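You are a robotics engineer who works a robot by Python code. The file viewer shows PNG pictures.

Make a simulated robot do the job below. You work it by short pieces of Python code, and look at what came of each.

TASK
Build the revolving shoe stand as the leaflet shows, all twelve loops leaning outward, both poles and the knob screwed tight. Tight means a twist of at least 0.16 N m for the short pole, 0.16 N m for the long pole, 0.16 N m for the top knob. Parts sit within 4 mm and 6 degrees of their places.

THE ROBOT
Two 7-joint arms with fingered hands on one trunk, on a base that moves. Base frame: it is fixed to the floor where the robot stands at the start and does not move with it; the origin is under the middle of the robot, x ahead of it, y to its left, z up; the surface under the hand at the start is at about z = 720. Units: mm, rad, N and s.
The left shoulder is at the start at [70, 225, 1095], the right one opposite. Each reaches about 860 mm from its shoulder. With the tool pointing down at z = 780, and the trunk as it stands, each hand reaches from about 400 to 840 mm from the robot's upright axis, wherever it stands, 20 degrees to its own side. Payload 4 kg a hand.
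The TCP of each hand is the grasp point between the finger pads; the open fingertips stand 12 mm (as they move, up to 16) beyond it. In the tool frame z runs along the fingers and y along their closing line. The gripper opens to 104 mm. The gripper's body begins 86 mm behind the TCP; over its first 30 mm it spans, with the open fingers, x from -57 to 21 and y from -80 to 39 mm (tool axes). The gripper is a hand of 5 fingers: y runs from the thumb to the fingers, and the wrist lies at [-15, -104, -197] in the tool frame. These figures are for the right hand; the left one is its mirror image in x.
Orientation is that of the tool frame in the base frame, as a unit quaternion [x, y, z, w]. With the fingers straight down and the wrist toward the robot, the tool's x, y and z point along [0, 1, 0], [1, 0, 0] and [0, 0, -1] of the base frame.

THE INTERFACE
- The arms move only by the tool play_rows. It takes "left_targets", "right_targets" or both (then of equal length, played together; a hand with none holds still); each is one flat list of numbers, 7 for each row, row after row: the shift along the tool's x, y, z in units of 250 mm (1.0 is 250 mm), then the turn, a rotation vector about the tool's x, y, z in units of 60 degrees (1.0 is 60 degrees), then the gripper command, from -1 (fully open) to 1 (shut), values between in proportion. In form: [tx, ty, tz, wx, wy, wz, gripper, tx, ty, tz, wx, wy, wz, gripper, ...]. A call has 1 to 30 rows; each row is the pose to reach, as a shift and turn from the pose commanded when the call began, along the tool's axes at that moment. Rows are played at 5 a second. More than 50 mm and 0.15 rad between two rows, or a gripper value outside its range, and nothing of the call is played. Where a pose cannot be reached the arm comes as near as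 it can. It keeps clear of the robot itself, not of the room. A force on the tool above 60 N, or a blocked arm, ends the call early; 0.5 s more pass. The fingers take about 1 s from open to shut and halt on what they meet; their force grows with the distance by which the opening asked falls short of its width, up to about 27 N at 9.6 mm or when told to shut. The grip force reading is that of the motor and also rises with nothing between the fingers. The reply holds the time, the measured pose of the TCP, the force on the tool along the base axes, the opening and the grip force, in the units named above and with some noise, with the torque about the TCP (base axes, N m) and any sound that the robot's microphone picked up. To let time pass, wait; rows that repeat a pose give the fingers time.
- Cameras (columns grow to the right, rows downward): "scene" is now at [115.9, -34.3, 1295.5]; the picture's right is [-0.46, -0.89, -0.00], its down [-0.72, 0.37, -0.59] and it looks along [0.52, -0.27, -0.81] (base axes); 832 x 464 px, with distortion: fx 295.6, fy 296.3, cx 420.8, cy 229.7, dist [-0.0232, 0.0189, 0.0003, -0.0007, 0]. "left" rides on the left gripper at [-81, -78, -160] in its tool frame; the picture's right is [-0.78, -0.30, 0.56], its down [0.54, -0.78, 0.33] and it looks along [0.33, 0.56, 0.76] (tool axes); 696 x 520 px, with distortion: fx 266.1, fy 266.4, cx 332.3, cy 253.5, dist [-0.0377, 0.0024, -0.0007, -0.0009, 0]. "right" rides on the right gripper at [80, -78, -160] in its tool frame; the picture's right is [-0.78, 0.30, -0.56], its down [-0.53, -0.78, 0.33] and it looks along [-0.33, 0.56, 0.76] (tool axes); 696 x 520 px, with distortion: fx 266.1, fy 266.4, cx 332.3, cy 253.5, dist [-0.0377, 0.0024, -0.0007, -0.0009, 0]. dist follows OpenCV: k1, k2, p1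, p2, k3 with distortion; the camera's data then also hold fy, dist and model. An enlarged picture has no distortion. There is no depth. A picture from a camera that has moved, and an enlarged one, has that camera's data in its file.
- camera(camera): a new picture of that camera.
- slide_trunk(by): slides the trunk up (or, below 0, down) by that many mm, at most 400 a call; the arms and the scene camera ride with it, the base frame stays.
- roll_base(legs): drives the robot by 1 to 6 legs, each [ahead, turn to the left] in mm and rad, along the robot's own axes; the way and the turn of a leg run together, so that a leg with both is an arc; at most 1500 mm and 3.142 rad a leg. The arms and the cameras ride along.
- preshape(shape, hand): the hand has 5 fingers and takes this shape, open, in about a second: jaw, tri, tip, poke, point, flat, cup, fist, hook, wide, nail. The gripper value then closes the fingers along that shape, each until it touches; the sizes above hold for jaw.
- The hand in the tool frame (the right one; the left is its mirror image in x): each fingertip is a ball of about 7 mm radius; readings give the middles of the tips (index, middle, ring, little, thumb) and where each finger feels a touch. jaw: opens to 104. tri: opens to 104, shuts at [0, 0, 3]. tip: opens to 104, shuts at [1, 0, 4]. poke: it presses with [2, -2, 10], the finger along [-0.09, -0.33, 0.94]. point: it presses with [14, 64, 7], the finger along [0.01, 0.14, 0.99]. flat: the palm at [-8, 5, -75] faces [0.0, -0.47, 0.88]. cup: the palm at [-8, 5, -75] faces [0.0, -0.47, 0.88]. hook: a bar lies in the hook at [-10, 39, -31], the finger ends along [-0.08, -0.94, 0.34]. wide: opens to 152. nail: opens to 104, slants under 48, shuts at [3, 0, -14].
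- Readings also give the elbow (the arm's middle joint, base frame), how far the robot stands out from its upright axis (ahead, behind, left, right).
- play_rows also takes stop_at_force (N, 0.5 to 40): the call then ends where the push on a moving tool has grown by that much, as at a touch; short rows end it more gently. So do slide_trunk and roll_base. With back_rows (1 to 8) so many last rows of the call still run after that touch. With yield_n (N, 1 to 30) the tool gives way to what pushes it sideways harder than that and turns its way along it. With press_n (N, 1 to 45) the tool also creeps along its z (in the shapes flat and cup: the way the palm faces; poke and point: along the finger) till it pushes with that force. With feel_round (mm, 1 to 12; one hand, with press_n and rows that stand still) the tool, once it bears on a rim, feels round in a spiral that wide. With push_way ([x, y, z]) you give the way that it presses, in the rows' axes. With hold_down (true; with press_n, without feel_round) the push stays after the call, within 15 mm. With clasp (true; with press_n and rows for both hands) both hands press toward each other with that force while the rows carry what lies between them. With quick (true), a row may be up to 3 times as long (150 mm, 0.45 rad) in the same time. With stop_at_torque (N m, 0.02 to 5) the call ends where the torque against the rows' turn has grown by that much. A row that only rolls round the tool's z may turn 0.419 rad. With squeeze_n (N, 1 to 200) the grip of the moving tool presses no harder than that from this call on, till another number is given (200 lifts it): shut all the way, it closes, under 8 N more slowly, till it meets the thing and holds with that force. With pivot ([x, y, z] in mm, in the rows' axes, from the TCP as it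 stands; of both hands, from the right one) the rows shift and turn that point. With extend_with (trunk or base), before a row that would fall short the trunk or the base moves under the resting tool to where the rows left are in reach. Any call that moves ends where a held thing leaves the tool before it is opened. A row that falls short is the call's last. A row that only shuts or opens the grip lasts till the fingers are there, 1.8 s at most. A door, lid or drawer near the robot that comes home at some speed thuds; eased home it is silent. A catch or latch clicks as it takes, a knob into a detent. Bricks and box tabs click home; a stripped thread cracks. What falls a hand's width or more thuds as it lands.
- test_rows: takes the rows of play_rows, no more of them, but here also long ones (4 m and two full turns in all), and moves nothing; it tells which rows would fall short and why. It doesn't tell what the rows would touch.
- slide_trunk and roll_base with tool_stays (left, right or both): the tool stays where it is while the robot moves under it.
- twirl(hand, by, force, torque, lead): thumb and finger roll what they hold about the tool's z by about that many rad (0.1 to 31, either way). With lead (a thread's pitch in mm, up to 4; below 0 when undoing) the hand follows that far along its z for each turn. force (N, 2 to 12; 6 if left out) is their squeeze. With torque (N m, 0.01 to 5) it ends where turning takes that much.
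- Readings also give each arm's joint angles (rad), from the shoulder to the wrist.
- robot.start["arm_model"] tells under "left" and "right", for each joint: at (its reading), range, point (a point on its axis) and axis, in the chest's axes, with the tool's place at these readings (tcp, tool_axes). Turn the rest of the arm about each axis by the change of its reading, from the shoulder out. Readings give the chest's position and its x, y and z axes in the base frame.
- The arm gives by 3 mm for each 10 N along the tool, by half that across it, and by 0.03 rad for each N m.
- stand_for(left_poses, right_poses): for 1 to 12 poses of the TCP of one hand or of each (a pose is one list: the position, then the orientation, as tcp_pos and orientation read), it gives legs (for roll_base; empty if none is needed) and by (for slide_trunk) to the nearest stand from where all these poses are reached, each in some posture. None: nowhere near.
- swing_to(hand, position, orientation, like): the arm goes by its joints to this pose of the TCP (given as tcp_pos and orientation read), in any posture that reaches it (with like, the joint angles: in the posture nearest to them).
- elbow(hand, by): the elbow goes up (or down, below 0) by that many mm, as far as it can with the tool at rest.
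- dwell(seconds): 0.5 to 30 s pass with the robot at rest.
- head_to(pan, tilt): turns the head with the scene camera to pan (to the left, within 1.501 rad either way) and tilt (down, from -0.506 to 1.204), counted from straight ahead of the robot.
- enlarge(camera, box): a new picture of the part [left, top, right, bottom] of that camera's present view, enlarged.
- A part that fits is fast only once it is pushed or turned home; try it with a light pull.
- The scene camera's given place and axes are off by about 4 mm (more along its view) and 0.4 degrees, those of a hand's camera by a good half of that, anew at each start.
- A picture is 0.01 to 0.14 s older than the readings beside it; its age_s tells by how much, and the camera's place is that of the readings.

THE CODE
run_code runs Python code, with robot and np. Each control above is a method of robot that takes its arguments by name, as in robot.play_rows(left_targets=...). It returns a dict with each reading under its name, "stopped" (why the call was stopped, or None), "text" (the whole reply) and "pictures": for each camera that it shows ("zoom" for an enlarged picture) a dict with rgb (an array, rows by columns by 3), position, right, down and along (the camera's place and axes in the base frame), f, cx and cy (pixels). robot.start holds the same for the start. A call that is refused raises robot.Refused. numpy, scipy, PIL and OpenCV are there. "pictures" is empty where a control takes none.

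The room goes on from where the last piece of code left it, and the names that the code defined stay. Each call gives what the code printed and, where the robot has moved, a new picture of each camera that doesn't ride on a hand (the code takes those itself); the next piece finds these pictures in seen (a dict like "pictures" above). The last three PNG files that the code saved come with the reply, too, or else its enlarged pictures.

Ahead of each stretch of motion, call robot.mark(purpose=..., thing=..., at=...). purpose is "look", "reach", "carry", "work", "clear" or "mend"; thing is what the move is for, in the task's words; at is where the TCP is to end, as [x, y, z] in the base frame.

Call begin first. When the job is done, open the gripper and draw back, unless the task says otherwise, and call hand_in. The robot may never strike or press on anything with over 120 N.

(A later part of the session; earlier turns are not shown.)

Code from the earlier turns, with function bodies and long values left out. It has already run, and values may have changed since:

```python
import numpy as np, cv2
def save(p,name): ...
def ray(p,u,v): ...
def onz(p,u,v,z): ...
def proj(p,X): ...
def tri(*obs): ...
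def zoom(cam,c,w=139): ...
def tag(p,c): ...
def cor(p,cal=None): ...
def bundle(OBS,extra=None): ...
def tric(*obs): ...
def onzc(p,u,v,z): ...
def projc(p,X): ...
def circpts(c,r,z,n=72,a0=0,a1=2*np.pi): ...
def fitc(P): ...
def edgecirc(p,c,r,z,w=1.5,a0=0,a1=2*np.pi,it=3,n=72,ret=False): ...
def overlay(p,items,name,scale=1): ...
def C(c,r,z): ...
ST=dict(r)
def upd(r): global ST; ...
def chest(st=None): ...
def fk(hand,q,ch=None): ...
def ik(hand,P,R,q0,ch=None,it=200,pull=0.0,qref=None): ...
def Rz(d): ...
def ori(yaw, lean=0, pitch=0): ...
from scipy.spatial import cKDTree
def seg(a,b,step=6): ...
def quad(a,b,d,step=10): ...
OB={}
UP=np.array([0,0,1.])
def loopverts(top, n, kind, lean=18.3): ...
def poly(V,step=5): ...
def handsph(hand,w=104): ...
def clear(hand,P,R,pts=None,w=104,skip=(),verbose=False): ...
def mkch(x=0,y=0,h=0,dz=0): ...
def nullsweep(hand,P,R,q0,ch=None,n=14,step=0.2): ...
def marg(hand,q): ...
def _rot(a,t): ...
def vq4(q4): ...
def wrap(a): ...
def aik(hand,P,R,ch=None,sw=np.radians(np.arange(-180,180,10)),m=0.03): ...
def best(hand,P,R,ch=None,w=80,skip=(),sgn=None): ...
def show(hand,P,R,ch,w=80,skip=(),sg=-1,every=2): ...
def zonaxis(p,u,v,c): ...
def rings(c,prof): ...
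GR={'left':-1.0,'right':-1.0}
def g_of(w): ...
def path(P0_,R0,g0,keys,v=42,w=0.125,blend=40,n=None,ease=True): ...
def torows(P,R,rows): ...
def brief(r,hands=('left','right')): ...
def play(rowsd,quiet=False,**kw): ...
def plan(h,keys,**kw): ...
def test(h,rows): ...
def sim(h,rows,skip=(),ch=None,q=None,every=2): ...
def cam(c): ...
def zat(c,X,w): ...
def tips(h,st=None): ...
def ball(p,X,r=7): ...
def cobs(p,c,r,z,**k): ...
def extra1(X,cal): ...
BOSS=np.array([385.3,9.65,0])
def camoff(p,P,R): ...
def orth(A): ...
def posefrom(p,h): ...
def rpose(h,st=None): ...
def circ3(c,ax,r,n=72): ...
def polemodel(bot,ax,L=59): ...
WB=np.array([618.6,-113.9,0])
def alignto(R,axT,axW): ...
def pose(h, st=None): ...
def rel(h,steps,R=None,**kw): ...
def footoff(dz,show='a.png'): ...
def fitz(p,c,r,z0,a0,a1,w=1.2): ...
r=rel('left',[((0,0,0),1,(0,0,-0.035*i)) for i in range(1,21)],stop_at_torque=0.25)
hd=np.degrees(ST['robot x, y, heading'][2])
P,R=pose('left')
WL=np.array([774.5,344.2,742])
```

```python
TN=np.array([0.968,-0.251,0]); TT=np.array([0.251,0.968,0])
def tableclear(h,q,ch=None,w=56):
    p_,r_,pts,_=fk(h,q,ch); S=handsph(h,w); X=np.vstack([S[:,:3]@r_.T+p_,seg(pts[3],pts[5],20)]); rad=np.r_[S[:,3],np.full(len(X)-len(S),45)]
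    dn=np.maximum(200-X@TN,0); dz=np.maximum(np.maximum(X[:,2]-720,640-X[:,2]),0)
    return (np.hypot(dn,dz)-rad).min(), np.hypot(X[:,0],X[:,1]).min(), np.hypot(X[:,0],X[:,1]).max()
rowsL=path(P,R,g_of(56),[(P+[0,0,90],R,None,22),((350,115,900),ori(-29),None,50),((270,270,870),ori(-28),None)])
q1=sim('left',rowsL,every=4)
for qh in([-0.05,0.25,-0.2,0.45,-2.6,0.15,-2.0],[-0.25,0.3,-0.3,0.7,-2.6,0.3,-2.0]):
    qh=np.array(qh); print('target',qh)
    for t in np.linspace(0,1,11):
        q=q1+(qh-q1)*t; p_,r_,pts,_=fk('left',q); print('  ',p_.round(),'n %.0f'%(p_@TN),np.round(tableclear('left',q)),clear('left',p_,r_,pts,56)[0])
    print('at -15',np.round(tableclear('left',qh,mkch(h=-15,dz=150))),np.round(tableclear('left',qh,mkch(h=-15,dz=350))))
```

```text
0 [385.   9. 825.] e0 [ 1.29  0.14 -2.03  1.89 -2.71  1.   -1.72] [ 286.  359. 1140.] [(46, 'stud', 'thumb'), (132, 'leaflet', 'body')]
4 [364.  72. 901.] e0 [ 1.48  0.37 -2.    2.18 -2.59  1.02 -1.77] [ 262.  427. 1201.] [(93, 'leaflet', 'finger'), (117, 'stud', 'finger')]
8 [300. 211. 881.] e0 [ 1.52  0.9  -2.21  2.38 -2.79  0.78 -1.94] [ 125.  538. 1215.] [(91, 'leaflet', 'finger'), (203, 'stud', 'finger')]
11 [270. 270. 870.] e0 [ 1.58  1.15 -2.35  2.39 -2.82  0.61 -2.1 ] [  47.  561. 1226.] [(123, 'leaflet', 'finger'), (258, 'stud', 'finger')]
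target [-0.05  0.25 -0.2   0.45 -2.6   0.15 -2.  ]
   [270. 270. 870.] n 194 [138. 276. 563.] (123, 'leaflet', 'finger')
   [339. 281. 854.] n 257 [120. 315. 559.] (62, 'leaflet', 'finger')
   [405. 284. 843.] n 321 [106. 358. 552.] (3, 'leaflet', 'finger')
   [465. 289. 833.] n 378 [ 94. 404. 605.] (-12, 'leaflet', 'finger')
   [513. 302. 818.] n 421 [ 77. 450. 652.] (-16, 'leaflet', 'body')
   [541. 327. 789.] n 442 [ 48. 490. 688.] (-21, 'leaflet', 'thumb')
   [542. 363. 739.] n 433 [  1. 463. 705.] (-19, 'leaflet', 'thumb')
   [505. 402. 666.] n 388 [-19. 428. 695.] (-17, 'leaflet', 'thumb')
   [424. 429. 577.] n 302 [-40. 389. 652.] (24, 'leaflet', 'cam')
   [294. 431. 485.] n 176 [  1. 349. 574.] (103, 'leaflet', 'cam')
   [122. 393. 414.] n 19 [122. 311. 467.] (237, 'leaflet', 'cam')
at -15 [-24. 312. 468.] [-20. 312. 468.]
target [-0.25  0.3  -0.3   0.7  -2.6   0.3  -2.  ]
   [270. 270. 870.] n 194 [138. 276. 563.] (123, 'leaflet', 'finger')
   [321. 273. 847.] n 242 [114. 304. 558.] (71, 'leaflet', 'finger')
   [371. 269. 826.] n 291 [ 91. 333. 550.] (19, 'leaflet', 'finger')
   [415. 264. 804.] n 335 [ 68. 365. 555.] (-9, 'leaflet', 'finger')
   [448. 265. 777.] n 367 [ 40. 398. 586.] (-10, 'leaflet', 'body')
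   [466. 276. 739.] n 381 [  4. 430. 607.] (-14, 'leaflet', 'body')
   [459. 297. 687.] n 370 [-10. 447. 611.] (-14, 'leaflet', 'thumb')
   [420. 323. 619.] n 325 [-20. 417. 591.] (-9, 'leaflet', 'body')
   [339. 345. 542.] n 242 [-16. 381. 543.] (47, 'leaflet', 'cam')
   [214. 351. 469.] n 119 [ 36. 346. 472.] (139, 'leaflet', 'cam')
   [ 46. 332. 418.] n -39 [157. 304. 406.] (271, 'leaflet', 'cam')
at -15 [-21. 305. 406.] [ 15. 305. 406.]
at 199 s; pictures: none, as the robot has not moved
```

```python
PK=Rz(hd)@np.array([290,335,850.])
robot.mark(purpose='clear',thing='short pole',at=PK.round().tolist())
r=rel('left',[((0,0,0),g_of(56))])
P,R=pose('left')
rowsL=path(P,R,g_of(56),[(P+[0,0,92],R,None,22),((350,115,900),ori(-28),None,50),((285,245,875),ori(-24),None,80),(PK,ori(hd-28),None)])
sim('left',rowsL,every=4); t=test('left',rowsL)
if 'every row' in t['text']: r=play({'left':rowsL})
pb=zat('scene',[385,10,810],100); overlay(pb,polemodel(BOSS+[0,0,758],UP,60)+rings(BOSS,[(18.4,758),(28,758),(28,740)]),'a.png')
pr=zat('right',[619,-114,752],200); x=edgecirc(pr,WB[:2],20,751,w=3); print(x); overlay(pr,rings(x[0],[(20,751),(20,743)])+[ball(pr,t) for t in tips('right')[[0,1,4]]],'b.png'); print(pose('right')[0],ST['right_fingertips'])
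```

```text
! left joints allow a turn about the tool's z of: [1.047, -1.92]
left t 200.3 [385.17  10.27 811.88] yaw -28.7 z [-0.002, -0.002, -1.0] F [-0.1, 0.1, -0.5] T [0.0, 0.0, 0.02] w 55.8 f 0.1 
    q [1.269, 0.138, -2.049, 1.862, -2.733, 0.972, -1.726] elb [285.2, 355.4, 1134.4] chest [-0.4, -0.8, 1238.7]
    left_mean force [-0.7, -0.36, -0.01]
    left joints allow a turn about the tool's z of [1.047, -1.92]
0 [385.  10. 825.] e0 [ 1.3   0.14 -2.04  1.89 -2.7   0.99 -1.73] [ 287.  361. 1142.] [(46, 'stud', 'thumb'), (131, 'leaflet', 'body')]
4 [364.  75. 901.] e0 [ 1.48  0.37 -2.    2.19 -2.59  1.02 -1.77] [ 261.  430. 1202.] [(91, 'leaflet', 'finger'), (119, 'stud', 'finger')]
8 [298. 218. 880.] e0 [ 1.5   0.92 -2.21  2.4  -2.83  0.83 -1.88] [ 119.  541. 1211.] [(95, 'leaflet', 'finger'), (210, 'stud', 'finger')]
12 [212. 351. 859.] e0 [ 0.91  1.57 -1.76  2.4  -2.83  0.52 -2.27] [ -92.  553. 1223.] [(186, 'leaflet', 'finger'), (353, 'stud', 'finger')]
15 [174. 407. 850.] e0 [ 1.07  1.75 -1.98  2.32 -2.82  0.32 -2.32] [-141.  535. 1251.] [(227, 'leaflet', 'finger'), (419, 'stud', 'finger')]
every row is in reach
left fingertips at the last pose, as now bent (base frame): [[206.0, 391.0, 845.0], [210.0, 409.0, 845.0], [171.0, 432.0, 905.0], [172.0, 443.0, 911.0], [138.0, 413.0, 846.0]]
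  ! left joints allow a turn about the tool's z of: [0.0, 0.0]
left t 204.0 [174.08 407.16 848.65] yaw -10.3 z [0.003, -0.001, -1.0] F [0.2, -0.3, 0.1] T [0.0, -0.01, -0.01] w 56.1 f 0.1 
    q [1.148, 1.752, -2.047, 2.328, -2.793, 0.33, -2.361] elb [-144.4, 533.7, 1244.3] chest [-0.6, -0.8, 1236.9]
    left joints allow a turn about the tool's z of [0.0, 0.0]
(array([ 620.37, -113.55,   20.01]), np.float64(0.045014187704250475), 69)
[ 619.44 -113.74  784.44] [[8.4, 35.2, 4.1], [-7.9, 34.6, 4.5], [-25.3, -7.3, -54.9], [-35.5, -7.7, -61.8], [-0.6, -36.2, 3.0]]
at 204 s; pictures: scene, a.png, b.png
```

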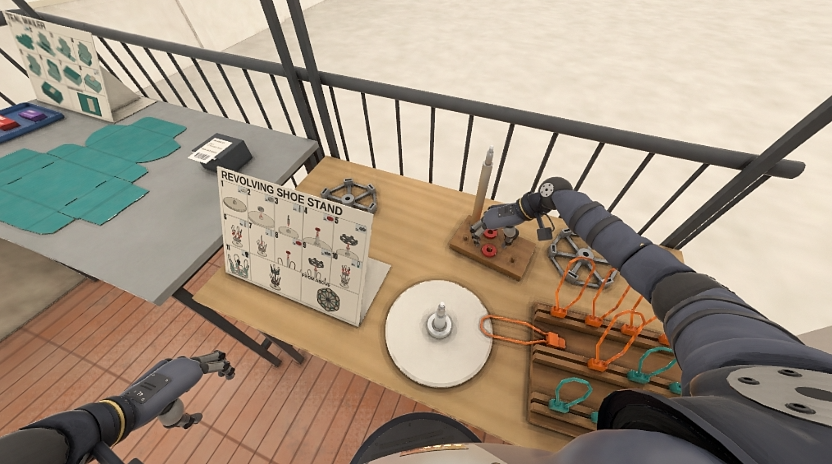

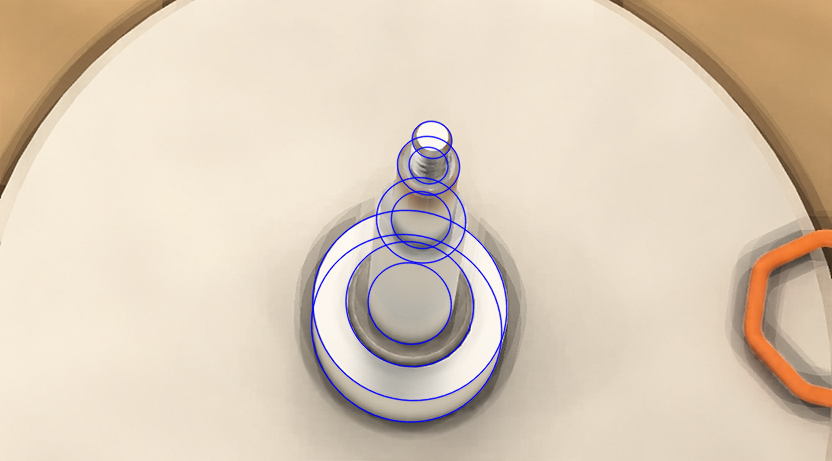

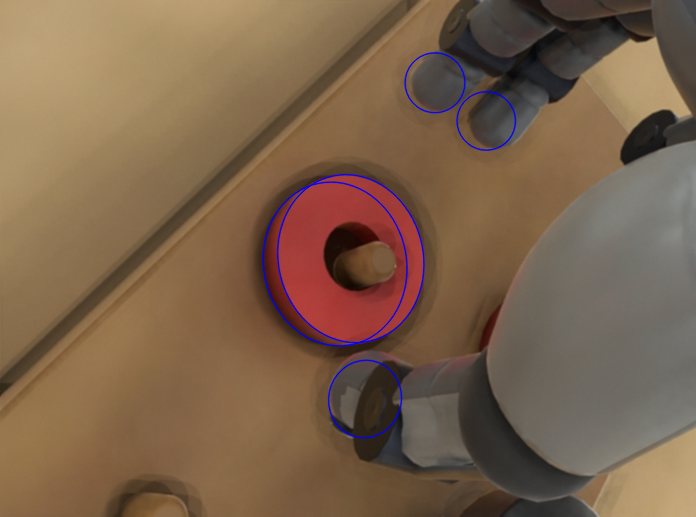

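```python
p_,r_,pts,_=fk('right',ST['right_joint angles'])
E0=pts[3]+(pts[4]-pts[3])*0.0
ps=tag(robot.enlarge(camera='scene',box=[500,150,832,400])['pictures']['zoom'],'scene')
u=(pts[5]-pts[4])/np.linalg.norm(pts[5]-pts[4])
overlay(ps,[ball(ps,pts[5]-u*d,40) for d in(0,70,140,210)]+[ball(ps,pts[3],45),np.array([pts[5]-u*310,pts[5]])],'a.png')
q,e,er,pp=ik('right',np.array([620,-113.7,752.]),ori(85),ST['right_joint angles'])
u=(pp[5]-pp[4])/np.linalg.norm(pp[5]-pp[4]); ax=seg(pp[5]-u*310,pp[5],5)
for k in('O1','O2','O5'): d=cKDTree(OB[k]).query(ax)[0]; print(k,d.min(),d.argmin()*5)
```

```text
O1 52.704907726723995 170
O2 77.73463534401797 130
O5 78.68099054567551 50
at 204 s; pictures: a.png
```

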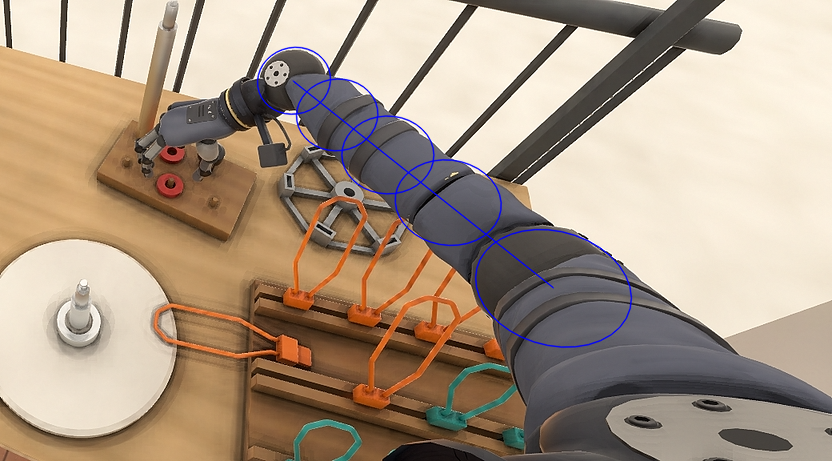

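```python
def clear(hand,P,R,pts=None,w=104,skip=(),verbose=False):
    S=handsph(hand,w); X=S[:,:3]@R.T+P; rad=S[:,3].copy(); rad[S[:,4]==0]=38; lab=[['wrist','body','thumb','finger','cam'][int(i)] for i in S[:,4]]
    if pts is not None:
        fa=seg(pts[3],pts[5],15); ua=seg(pts[1],pts[3],15)
        X=np.vstack([X,fa,ua]); rad=np.r_[rad,np.linspace(52,40,len(fa)),np.full(len(ua),56)]; lab+=['fore']*len(fa)+['upper']*len(ua)
    out=[]
    for k,v in OB.items():
        if k in skip: continue
        d=cKDTree(v).query(X)[0]-rad-(12 if 'pole' in k else 25 if k=='rail' else 3); i=d.argmin(); out.append((round(float(d[i])),k,lab[i]))
    return sorted(out)[:3]
robot.mark(purpose='reach',thing='washer',at=[620,-114,754])
r=upd(robot.elbow(hand='right',by=45)); brief(r,['right'])
P,R=pose('right'); d=np.array([620.1,-113.3,0])-P; d[2]=0
r=rel('right',[(d*min(1,z/10)+[0,0,-z],g_of(54)) for z in(5,10,15,20,24,27,29,31,33,35)],stop_at_force=3); print(r['right_fingertips'])
```

```text
right t 205.2 [ 619.38 -113.35  784.29] yaw 84.8 z [0.004, -0.002, -1.0] F [1.7, 1.2, 0.2] T [0.02, -0.02, 0.01] w 55.8 f 0.0 
    q [0.784, 0.857, -1.079, 1.199, 1.778, -0.925, -1.183] elb [367.8, -362.8, 1081.0] chest [-1.2, 0.1, 1237.5]
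STOPPED: stopped in row 9 (right hand): the force on the tool changed by as much as was asked; the commanded pose now lies on the row's line, as far along as the tool got
  ! right joints allow a turn about the tool's z of: [0.524, -0.873]
  ! stopped in row 9 (right hand): the force on the tool changed by as much as was asked; the commanded pose now lies on the row's line, as far along as the tool got
right t 207.5 [ 618.49 -112.81  755.92] yaw 84.8 z [0.004, -0.001, -1.0] F [0.0, 0.1, -0.7] T [-0.01, 0.01, 0.03] w 53.9 f 0.2 
    q [0.749, 0.803, -1.063, 1.108, 1.787, -0.909, -1.258] elb [369.3, -354.1, 1067.3] chest [-1.5, 0.2, 1237.6]
    right_touch [[13.1, 35.8, 13.2], None, None, None, None]
    right joints allow a turn about the tool's z of [0.524, -0.873]
[[9.1, 33.9, 4.4], [-9.2, 33.5, 3.9], [-25.3, -7.3, -54.9], [-35.5, -7.7, -61.8], [0.4, -35.1, 2.9]]
at 208 s; pictures: scene
```

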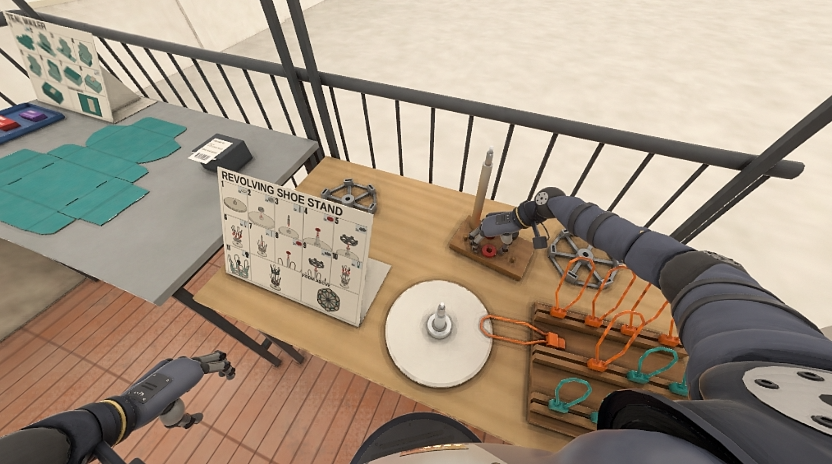

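```python
r=rel('right',[((0.8,-0.3,0),g_of(52)),((0.8,-0.3,0),g_of(50)),((0.8,-0.3,0),1),((0.8,-0.3,0),1)],press_n=4,squeeze_n=14); print(r['right_fingertips'])
pr=zat('right',[619,-114,752],160); save(pr,'a.png')
```

```text
! right joints allow a turn about the tool's z of: [0.524, -0.873]
right t 209.1 [ 620.44 -112.77  754.95] yaw 84.7 z [0.006, 0.0, -1.0] F [0.2, -1.4, 4.8] T [0.05, 0.04, 0.0] w 34.2 f 14.3 
    q [0.749, 0.799, -1.061, 1.101, 1.787, -0.909, -1.264] elb [367.1, -351.9, 1066.5] chest [-0.3, 0.1, 1237.0]
    right_mean force [-0.15, -1.06, 4.04]
    right_touch [[8.5, 22.7, 6.9], [-9.0, 20.0, 5.2], None, None, [-0.1, -16.8, 3.3]]
    right joints allow a turn about the tool's z of [0.524, -0.873]
[[8.6, 24.0, 4.1], [-9.1, 24.2, 2.9], [-24.9, -7.2, -64.1], [-35.8, -5.6, -69.4], [1.1, -22.4, 2.3]]
at 209 s; pictures: scene, a.png
```

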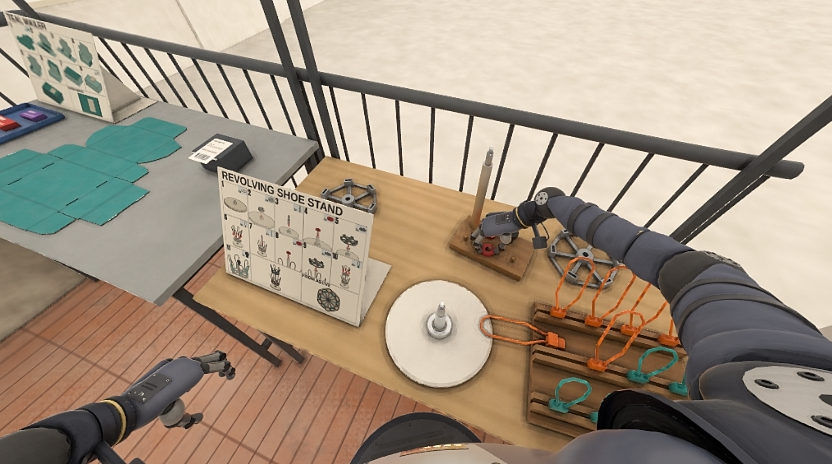

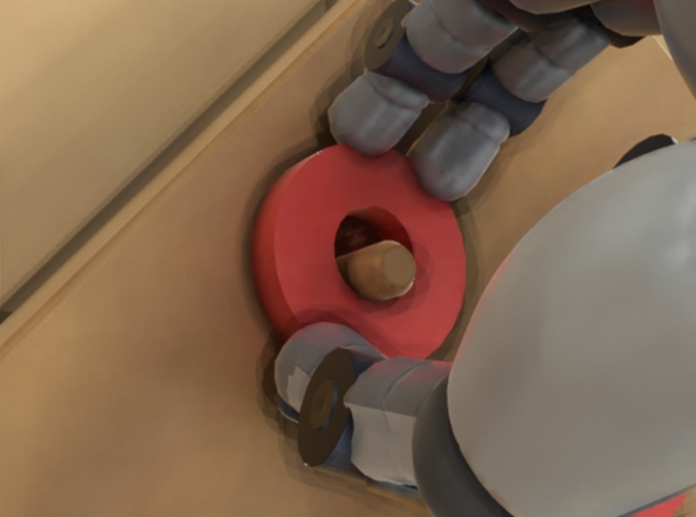

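```python
robot.mark(purpose='carry',thing='washer',at=[385,10,830])
r=rel('right',[((0,0,z),1) for z in(4,10,18,26,32)]); print(r['right_fingertips'])
P,R=pose('right'); pr=zat('right',P,160); pb=zat('scene',P,80); zt=P[2]-4
x=edgecirc(pr,P[:2],8.25,zt,w=2.5); y=edgecirc(pb,P[:2],8.25,zt,w=2.5); print(x,y)
overlay(pr,rings(x[0],[(20,zt),(20,zt-8),(8.25,zt)]),'a.png'); overlay(pb,rings(y[0],[(20,zt),(20,zt-8),(8.25,zt)]),'b.png')
```

```text
! right joints allow a turn about the tool's z of: [0.524, -1.222]
right t 210.5 [ 618.72 -113.3   785.31] yaw 84.8 z [0.005, -0.002, -1.0] F [0.5, 0.6, 0.0] T [0.02, -0.06, 0.02] w 26.4 f 10.1 
    q [0.771, 0.855, -1.056, 1.203, 1.763, -0.934, -1.178] elb [368.6, -365.8, 1081.9] chest [-0.2, -0.4, 1238.3]
    right_touch [[4.9, 15.9, 3.9], [-9.2, 16.1, 4.0], None, None, [-5.0, -20.1, 11.1]]
    right joints allow a turn about the tool's z of [0.524, -1.222]
[[9.0, 19.7, 3.2], [-8.9, 21.7, 3.1], [-24.3, -4.0, -66.1], [-37.3, -4.3, -70.5], [-0.1, -18.3, 1.9]]
(array([ 620.64, -115.3 ,    8.18]), np.float64(0.2018530197703008), 67) (array([ 619.45, -115.41,    8.39]), np.float64(0.30643383904204224), 72)
at 210 s; pictures: scene, a.png, b.png
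```

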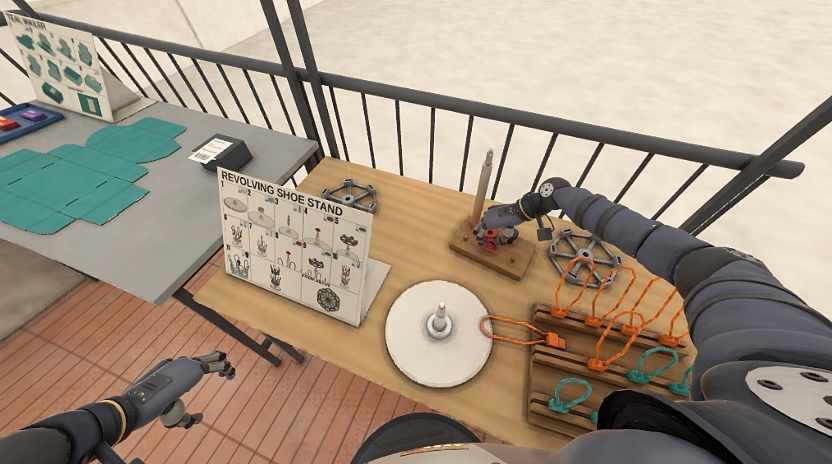

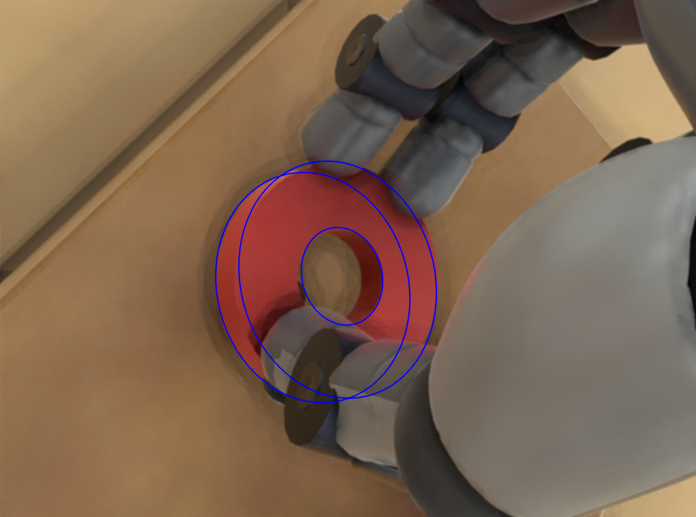

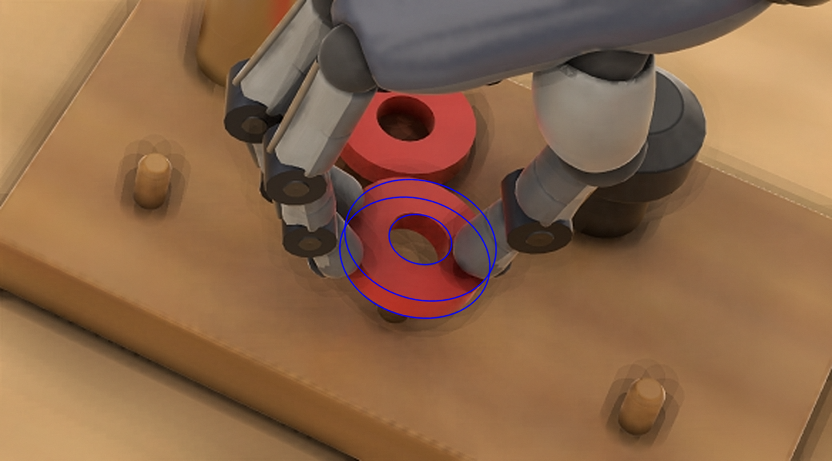

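```python
robot.mark(purpose='mend',thing='washer',at=[622,-112,760])
r=rel('right',[((1.5*min(1,z/8),0.7*min(1,z/8),-z),1) for z in(4,9,14,19,23,26,28)],stop_at_force=3); print(r['right_fingertips'])
P,R=pose('right'); pr=zat('right',P,160); save(pr,'a.png')
```

```text
STOPPED: stopped in row 7 (right hand): the force on the tool changed by as much as was asked; the commanded pose now lies on the row's line, as far along as the tool got
  ! right joints allow a turn about the tool's z of: [0.524, -0.873]
  ! stopped in row 7 (right hand): the force on the tool changed by as much as was asked; the commanded pose now lies on the row's line, as far along as the tool got
right t 212.4 [ 619.99 -110.79  761.85] yaw 84.8 z [0.004, -0.003, -1.0] F [0.6, -0.6, 0.3] T [0.01, 0.0, -0.02] w 26.1 f 11.0 
    q [0.75, 0.803, -1.047, 1.119, 1.766, -0.922, -1.239] elb [369.0, -352.7, 1070.5] chest [-0.4, -0.5, 1238.3]
    right_touch [[4.8, 16.6, 3.7], [-8.5, 16.1, 4.5], None, None, [-3.7, -20.4, 10.8]]
    right joints allow a turn about the tool's z of [0.524, -0.873]
[[9.8, 20.2, 3.7], [-8.9, 21.7, 3.1], [-24.3, -4.0, -66.1], [-37.3, -4.3, -70.5], [1.4, -18.5, 1.8]]
at 212 s; pictures: scene, a.png
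```

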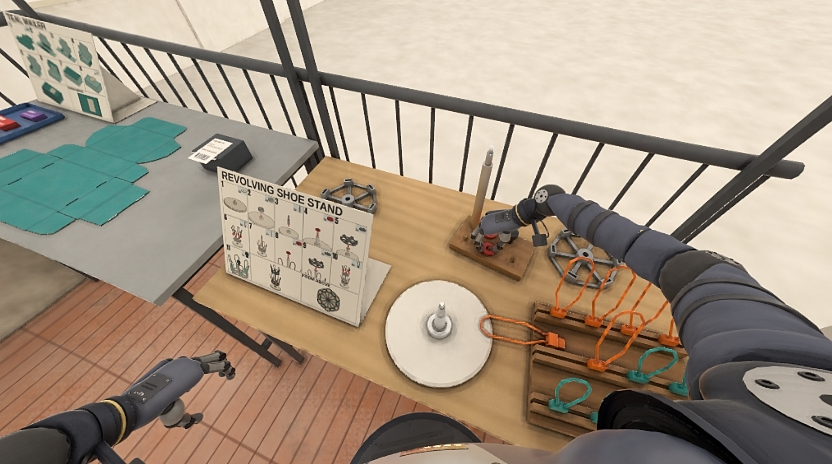

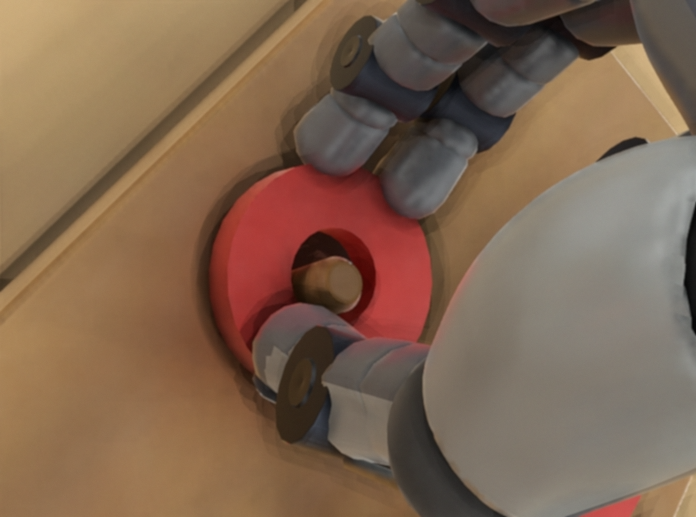

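```python
r=rel('right',[((0,0,0),g_of(54)),((0,0,8),g_of(58)),((0,0,18),g_of(62))])
r=upd(robot.preshape(shape='nail',hand='right')); GR['right']=-1; print(r['right_fingertips'],r['right_width'])
P,R=pose('right'); pr=zat('right',[620,-113,755],220); pb=zat('scene',[620,-113,751],80)
x=edgecirc(pr,WB[:2]+[1,0],20,751,w=4); y=edgecirc(pb,WB[:2]+[1,0],20,751,w=4); print(x,y,P)
overlay(pr,rings(x[0],[(20,751),(20,743),(8.25,751)]),'a.png'); overlay(pb,rings(y[0],[(20,751),(20,743),(8.25,751)]),'b.png')
```

```text
! right joints allow a turn about the tool's z of: [0.524, -1.047]
right t 214.5 [ 620.46 -113.33  778.83] yaw 84.8 z [0.005, -0.001, -1.0] F [0.9, -0.4, -0.3] T [0.0, 0.0, 0.01] w 60.3 f 0.1 
    q [0.763, 0.834, -1.042, 1.171, 1.759, -0.937, -1.201] elb [368.5, -362.7, 1075.9] chest [-0.4, -0.4, 1238.3]
    right joints allow a turn about the tool's z of [0.524, -1.047]
[[1.5, 58.5, 1.5], [-9.5, -3.2, -42.3], [-25.2, -7.7, -54.5], [-35.7, -7.8, -61.1], [1.0, -58.5, 2.2]] 90.5
(array([ 624.17, -112.1 ,   20.16]), np.float64(0.06677616187487523), 72) (array([ 623.81, -111.93,   19.99]), np.float64(0.09124742094406635), 72) [ 620.59 -113.42  778.57]
at 216 s; pictures: scene, a.png, b.png
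```

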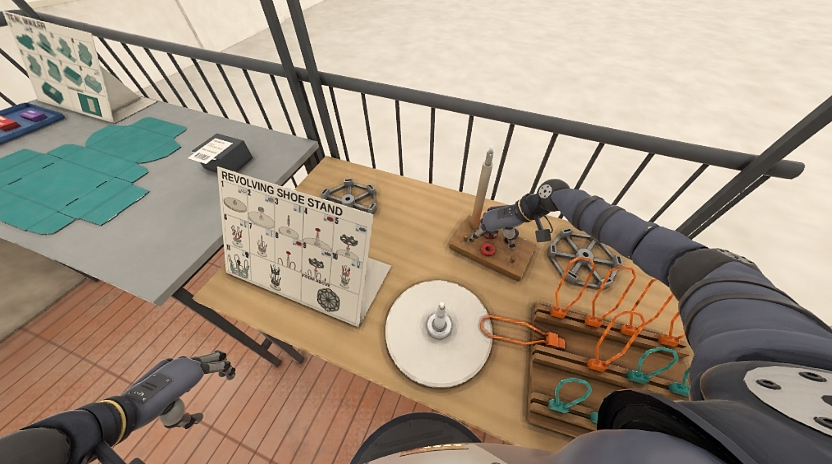

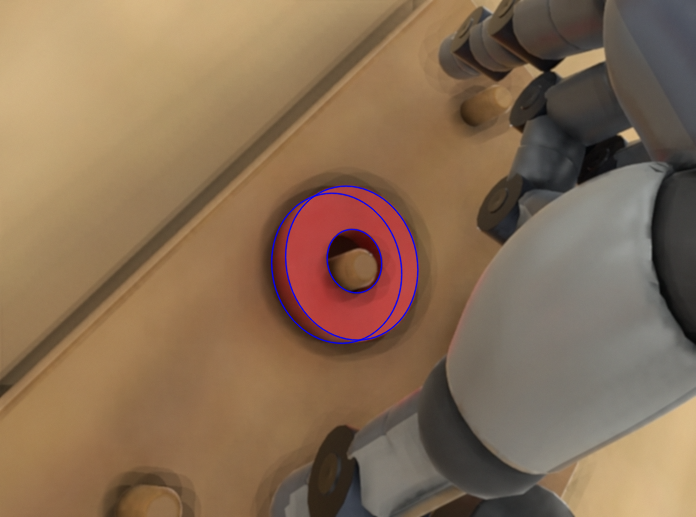

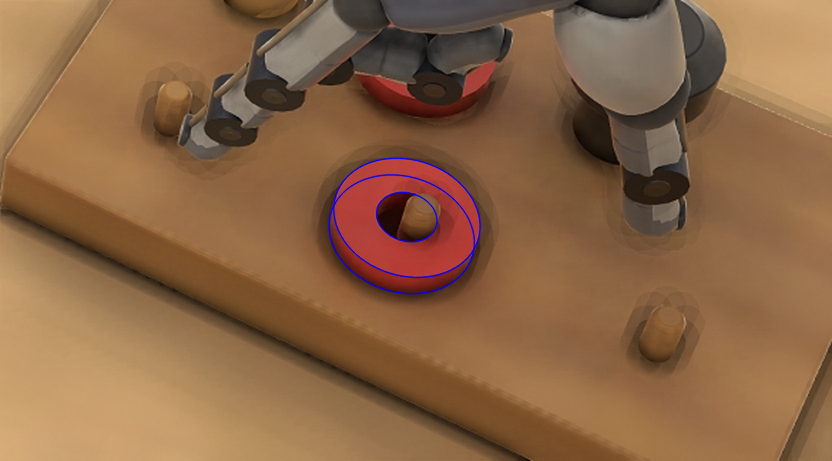

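```python
robot.mark(purpose='reach',thing='washer',at=[625,-112,748])
r=rel('right',[((2,0.7,-1),g_of(48)),((4.5,1.3,-4),g_of(48)),((4.5,1.3,-4),g_of(48)),((4.5,1.3,-4),g_of(48))]); print(r['right_fingertips'],tips('right')[[0,4]])
pr=zat('right',[624,-112,760],200); pb=zat('scene',[624,-112,765],80)
overlay(pr,[ball(pr,t) for t in tips('right')[[0,4]]],'a.png'); overlay(pb,[ball(pb,t) for t in tips('right')[[0,4]]],'b.png')
```

```text
! right joints allow a turn about the tool's z of: [0.524, -1.047]
right t 217.0 [ 625.05 -112.26  775.11] yaw 84.7 z [0.004, -0.002, -1.0] F [-0.4, 0.4, 0.1] T [0.01, 0.06, -0.01] w 54.0 f 6.6 
    q [0.768, 0.813, -1.038, 1.133, 1.761, -0.944, -1.22] elb [368.1, -354.4, 1075.3] chest [-0.2, -0.4, 1238.3]
    right_mean force [-0.19, -0.03, 0.34]
    right joints allow a turn about the tool's z of [0.524, -1.047]
[[1.1, 29.5, -9.0], [-8.5, -3.0, -49.4], [-25.3, -6.9, -57.0], [-37.3, -7.6, -62.9], [0.1, -29.0, -12.6]] [[ 626.63  -82.77  784.05]
 [ 622.25 -141.1   787.76]]
at 217 s; pictures: scene, a.png, b.png
```

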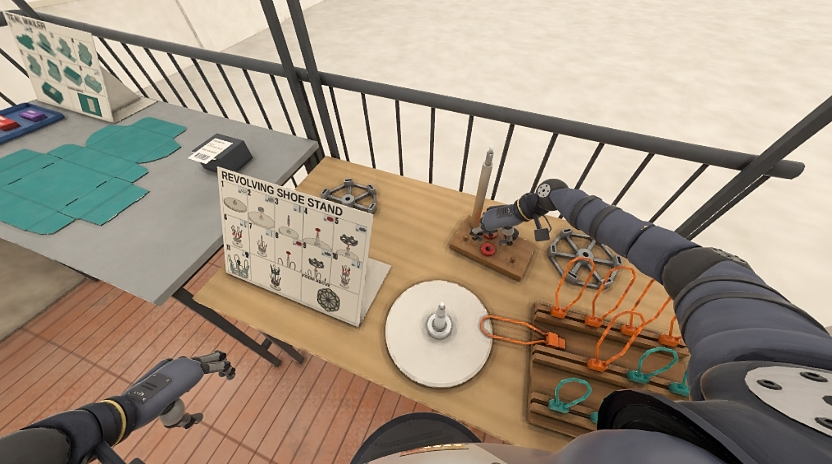

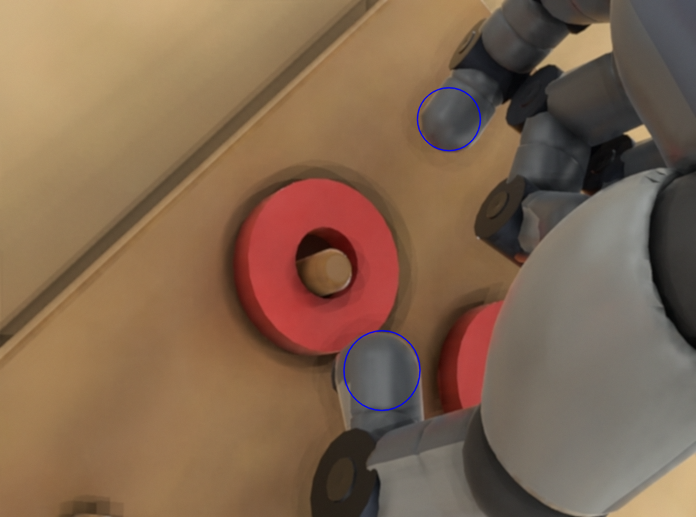

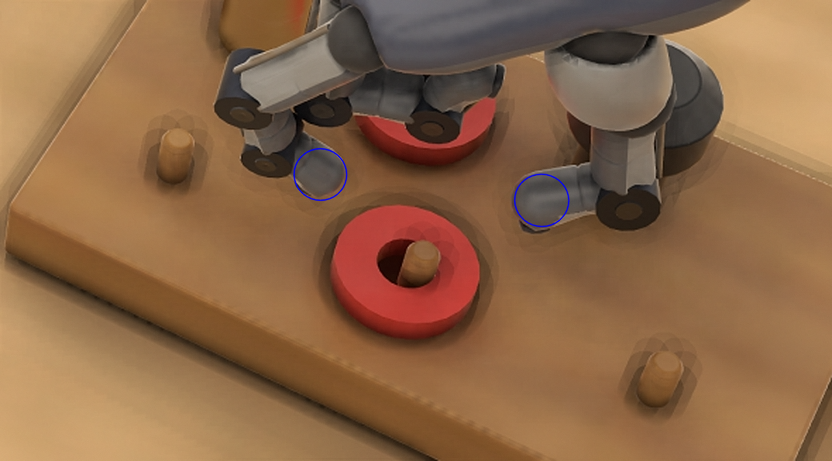

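```python
r=rel('right',[((0,0,-z),g_of(48)) for z in(5,10,15,20,25,29,32,34,36,38,40)],stop_at_force=3); print(r['right_fingertips'])
pb=zat('scene',[624,-112,751],80); save(pb,'b.png')
r=rel('right',[((0,0,0),g_of(48)),((0,0,0),1),((0,0,0),1)],press_n=3,squeeze_n=6); print(r['right_fingertips'])
pr=zat('right',[624,-112,750],160); pb=zat('scene',[624,-112,751],80); save(pr,'a.png'); save(pb,'c.png')
```

```text
STOPPED: stopped in row 11 (right hand): the force on the tool changed by as much as was asked; the commanded pose now lies on the row's line, as far along as the tool got
  ! right joints allow a turn about the tool's z of: [0.524, -0.698]
  ! stopped in row 11 (right hand): the force on the tool changed by as much as was asked; the commanded pose now lies on the row's line, as far along as the tool got
right t 219.8 [ 624.3  -110.73  738.33] yaw 84.8 z [0.004, -0.003, -1.0] F [0.0, -0.2, -0.8] T [-0.01, 0.03, 0.02] w 48.2 f 0.2 
    q [0.731, 0.744, -1.023, 1.014, 1.77, -0.923, -1.316] elb [366.7, -338.5, 1056.3] chest [-0.3, -0.4, 1238.3]
    right_touch [None, None, None, None, [-2.7, -26.0, -6.2]]
    right joints allow a turn about the tool's z of [0.524, -0.698]
[[1.3, 30.2, -14.1], [-8.6, -2.7, -46.8], [-25.1, -7.1, -56.0], [-36.5, -8.6, -61.9], [0.9, -32.2, -13.7]]
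  ! right joints allow a turn about the tool's z of: [0.524, -0.698]
right t 222.1 [ 624.57 -111.4   737.  ] yaw 84.7 z [0.005, -0.001, -1.0] F [-0.6, -0.6, 3.2] T [0.02, 0.01, -0.01] w 32.7 f 5.7 
    q [0.73, 0.738, -1.019, 1.005, 1.773, -0.923, -1.323] elb [367.7, -335.8, 1056.0] chest [-0.7, -0.4, 1238.3]
    right_mean force [0.17, 0.1, 2.12]
    right_touch [[3.0, 18.4, -12.8], None, None, None, [0.3, -19.0, -11.2]]
    right joints allow a turn about the tool's z of [0.524, -0.698]
[[3.0, 22.2, -13.9], [-8.0, -2.4, -57.7], [-24.9, -5.5, -64.2], [-36.6, -6.1, -70.3], [1.1, -24.9, -14.5]]
at 222 s; pictures: scene, b.png, a.png, c.png
```

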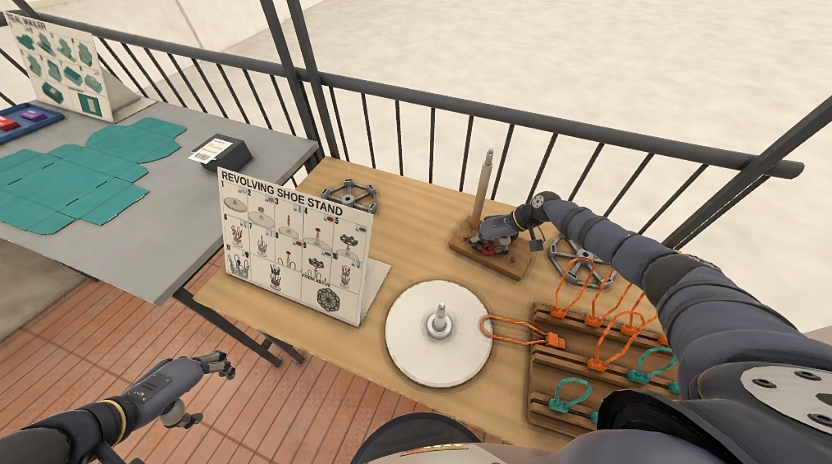

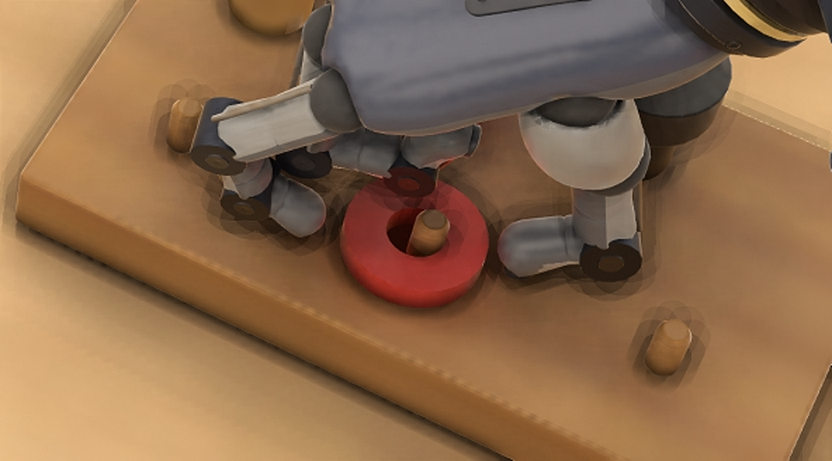

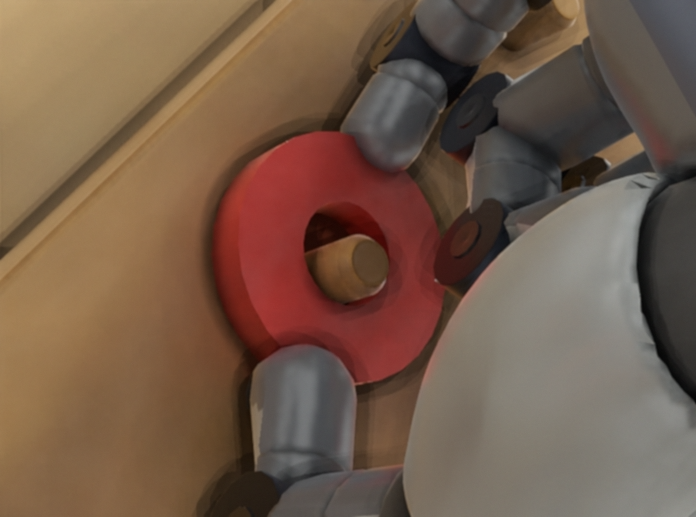

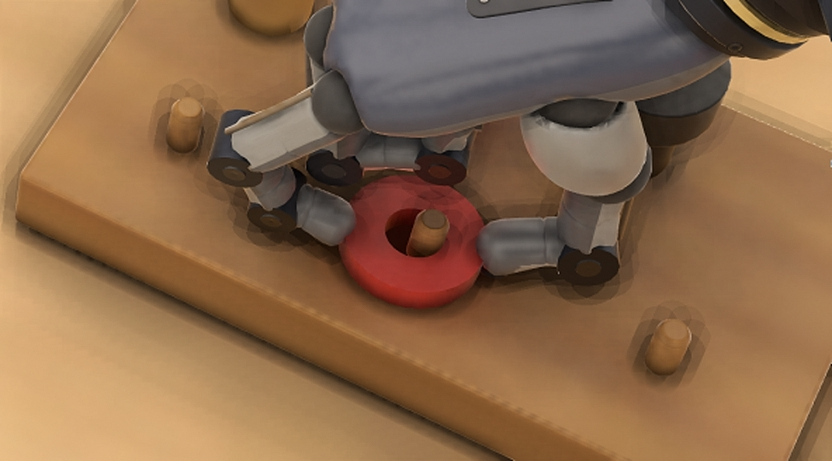

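```python
robot.mark(purpose='carry',thing='washer',at=[385,10,835])
r=rel('right',[((0,0,z),1) for z in(4,10,18,26,32)]); print(r['right_fingertips'])
P,R=pose('right'); pr=zat('right',P+[0,0,10],160); pb=zat('scene',P+[0,0,10],80); zt=P[2]+13.5
x=edgecirc(pr,P[:2],8.25,zt,w=2.5); y=edgecirc(pb,P[:2],8.25,zt,w=2.5); print(x,y)
overlay(pr,rings(x[0],[(20,zt),(20,zt-8),(8.25,zt)]),'a.png'); overlay(pb,rings(y[0],[(20,zt),(20,zt-8),(8.25,zt)]),'b.png')
```

```text
! right joints allow a turn about the tool's z of: [0.524, -0.873]
right t 223.4 [ 624.55 -111.36  767.16] yaw 84.9 z [0.005, -0.002, -1.0] F [0.0, -0.7, 0.1] T [-0.02, 0.02, 0.03] w 32.1 f 5.5 
    q [0.749, 0.799, -1.016, 1.117, 1.747, -0.946, -1.234] elb [371.4, -352.3, 1067.7] chest [-0.4, -0.4, 1238.3]
    right_touch [[3.1, 18.1, -13.8], None, None, None, [1.0, -19.3, -12.3]]
    right joints allow a turn about the tool's z of [0.524, -0.873]
[[3.0, 22.2, -13.9], [-7.8, -1.8, -57.5], [-24.3, -5.2, -65.8], [-36.6, -6.1, -70.3], [1.1, -24.9, -14.5]]
(array([ 623.94, -111.12,    8.41]), np.float64(0.07266192099293356), 71) (array([ 623.45, -111.79,    8.37]), np.float64(0.06886561023422644), 72)
at 223 s; pictures: scene, a.png, b.png
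```

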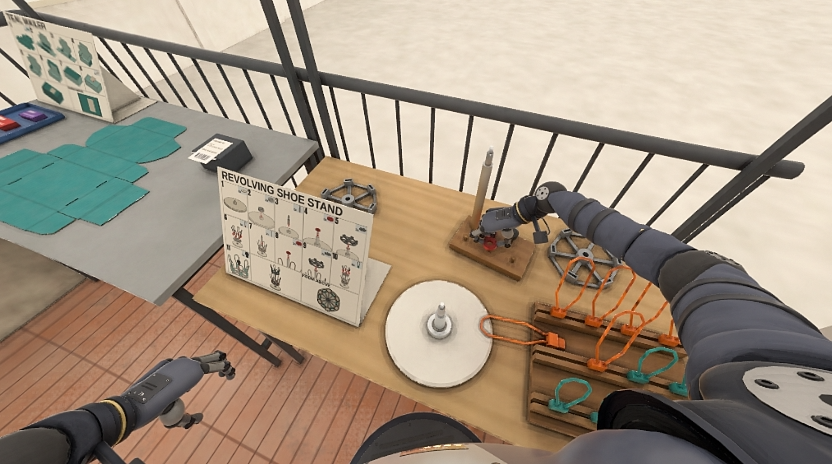

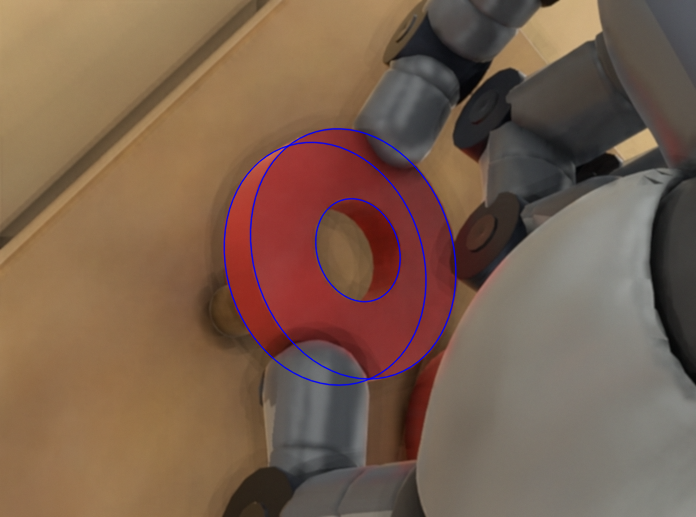

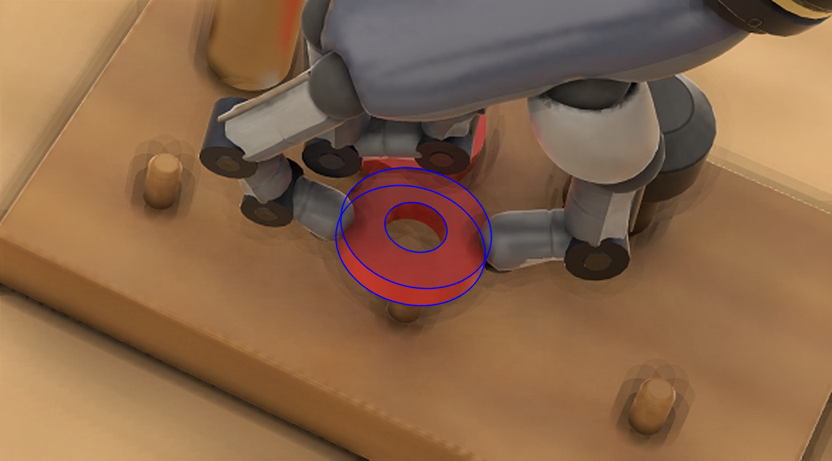

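```python
OB['stud']=seg((385.3,9.65,738),(385.3,9.65,868))
P,R=pose('right'); Rw=ori(80); offW=np.array([0.9,-0.2,0]); Pw=BOSS-Rw@offW; Pw[2]=867
rows=path(P,R,1,[(P+[-5,2,60],R,1,40),((470,-35,890),ori(82),1,60),(Pw+[0,0,20],Rw,1,15),(Pw,Rw,1)],v=34)
sim('right',rows,every=3,skip=('stud',)); r=play({'right':rows+[rows[-1]]})
def meas_hole(c0,z,r=8.3,ws=80,wr=130,show=True,ro=20,th=8):
    pr=zat('right',[*c0[:2],z],wr); pb=zat('scene',[*c0[:2],z],ws)
    o1=cobs(pr,c0[:2],r,z,w=2.5); o2=cobs(pb,c0[:2],r,z,w=2.5); X,e=tric(o1,o2); print('hole',X,e)
    if show:
        it=rings(X,[(ro,X[2]),(ro,X[2]-th),(r,X[2])]); overlay(pr,it,'a.png'); overlay(pb,it,'b.png')
    return X,pr,pb
P,R=pose('right'); X,pr,pb=meas_hole(P+R@offW,P[2]+14.5)
```

```text
0 [ 624. -111.  778.] e0 [ 0.76  0.82 -1.02  1.15  1.74 -0.95 -1.21] [ 369. -357. 1072.] [(21, 'longpole', 'finger'), (32, 'knob', 'thumb')]
3 [587. -93. 841.] e0 [ 0.78  0.96 -1.04  1.49  1.66 -0.94 -0.92] [ 358. -395. 1101.] [(52, 'longpole', 'body'), (85, 'O1', 'fore')]
6 [504. -52. 876.] e0 [ 0.76  1.06 -1.09  1.89  1.43 -0.86 -0.49] [ 344. -419. 1117.] [(116, 'O1', 'fore'), (123, 'O5', 'fore')]
9 [418.  -8. 888.] e0 [ 0.72  1.03 -1.14  2.19  1.07 -0.9  -0.03] [ 342. -414. 1105.] [(119, 'O5', 'fore'), (145, 'leaflet', 'finger')]
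12 [386.  10. 867.] e0 [ 0.65  0.97 -1.18  2.23  0.88 -0.91  0.1 ] [ 338. -403. 1082.] [(99, 'O5', 'fore'), (138, 'leaflet', 'finger')]
  ! right joints allow a turn about the tool's z of: [1.92, -3.665]
right t 226.4 [386.31   9.75 868.01] yaw 79.9 z [-0.003, 0.001, -1.0] F [-0.5, -0.6, -0.9] T [-0.01, 0.0, -0.01] w 32.1 f 6.5 
    q [0.628, 0.969, -1.15, 2.232, 0.89, -0.918, 0.093] elb [336.4, -403.1, 1080.3] chest [0.1, 0.6, 1239.1]
    right_touch [[3.2, 17.7, -14.8], None, None, None, [1.2, -19.1, -12.3]]
    right joints allow a turn about the tool's z of [1.92, -3.665]
   right [384.76   9.32   8.42] 0.05 70
   scene [384.5    9.07   8.34] 0.07 66
hole [384.29   9.06 883.12] [0.07 0.07]
at 226 s; pictures: scene, a.png, b.png
```

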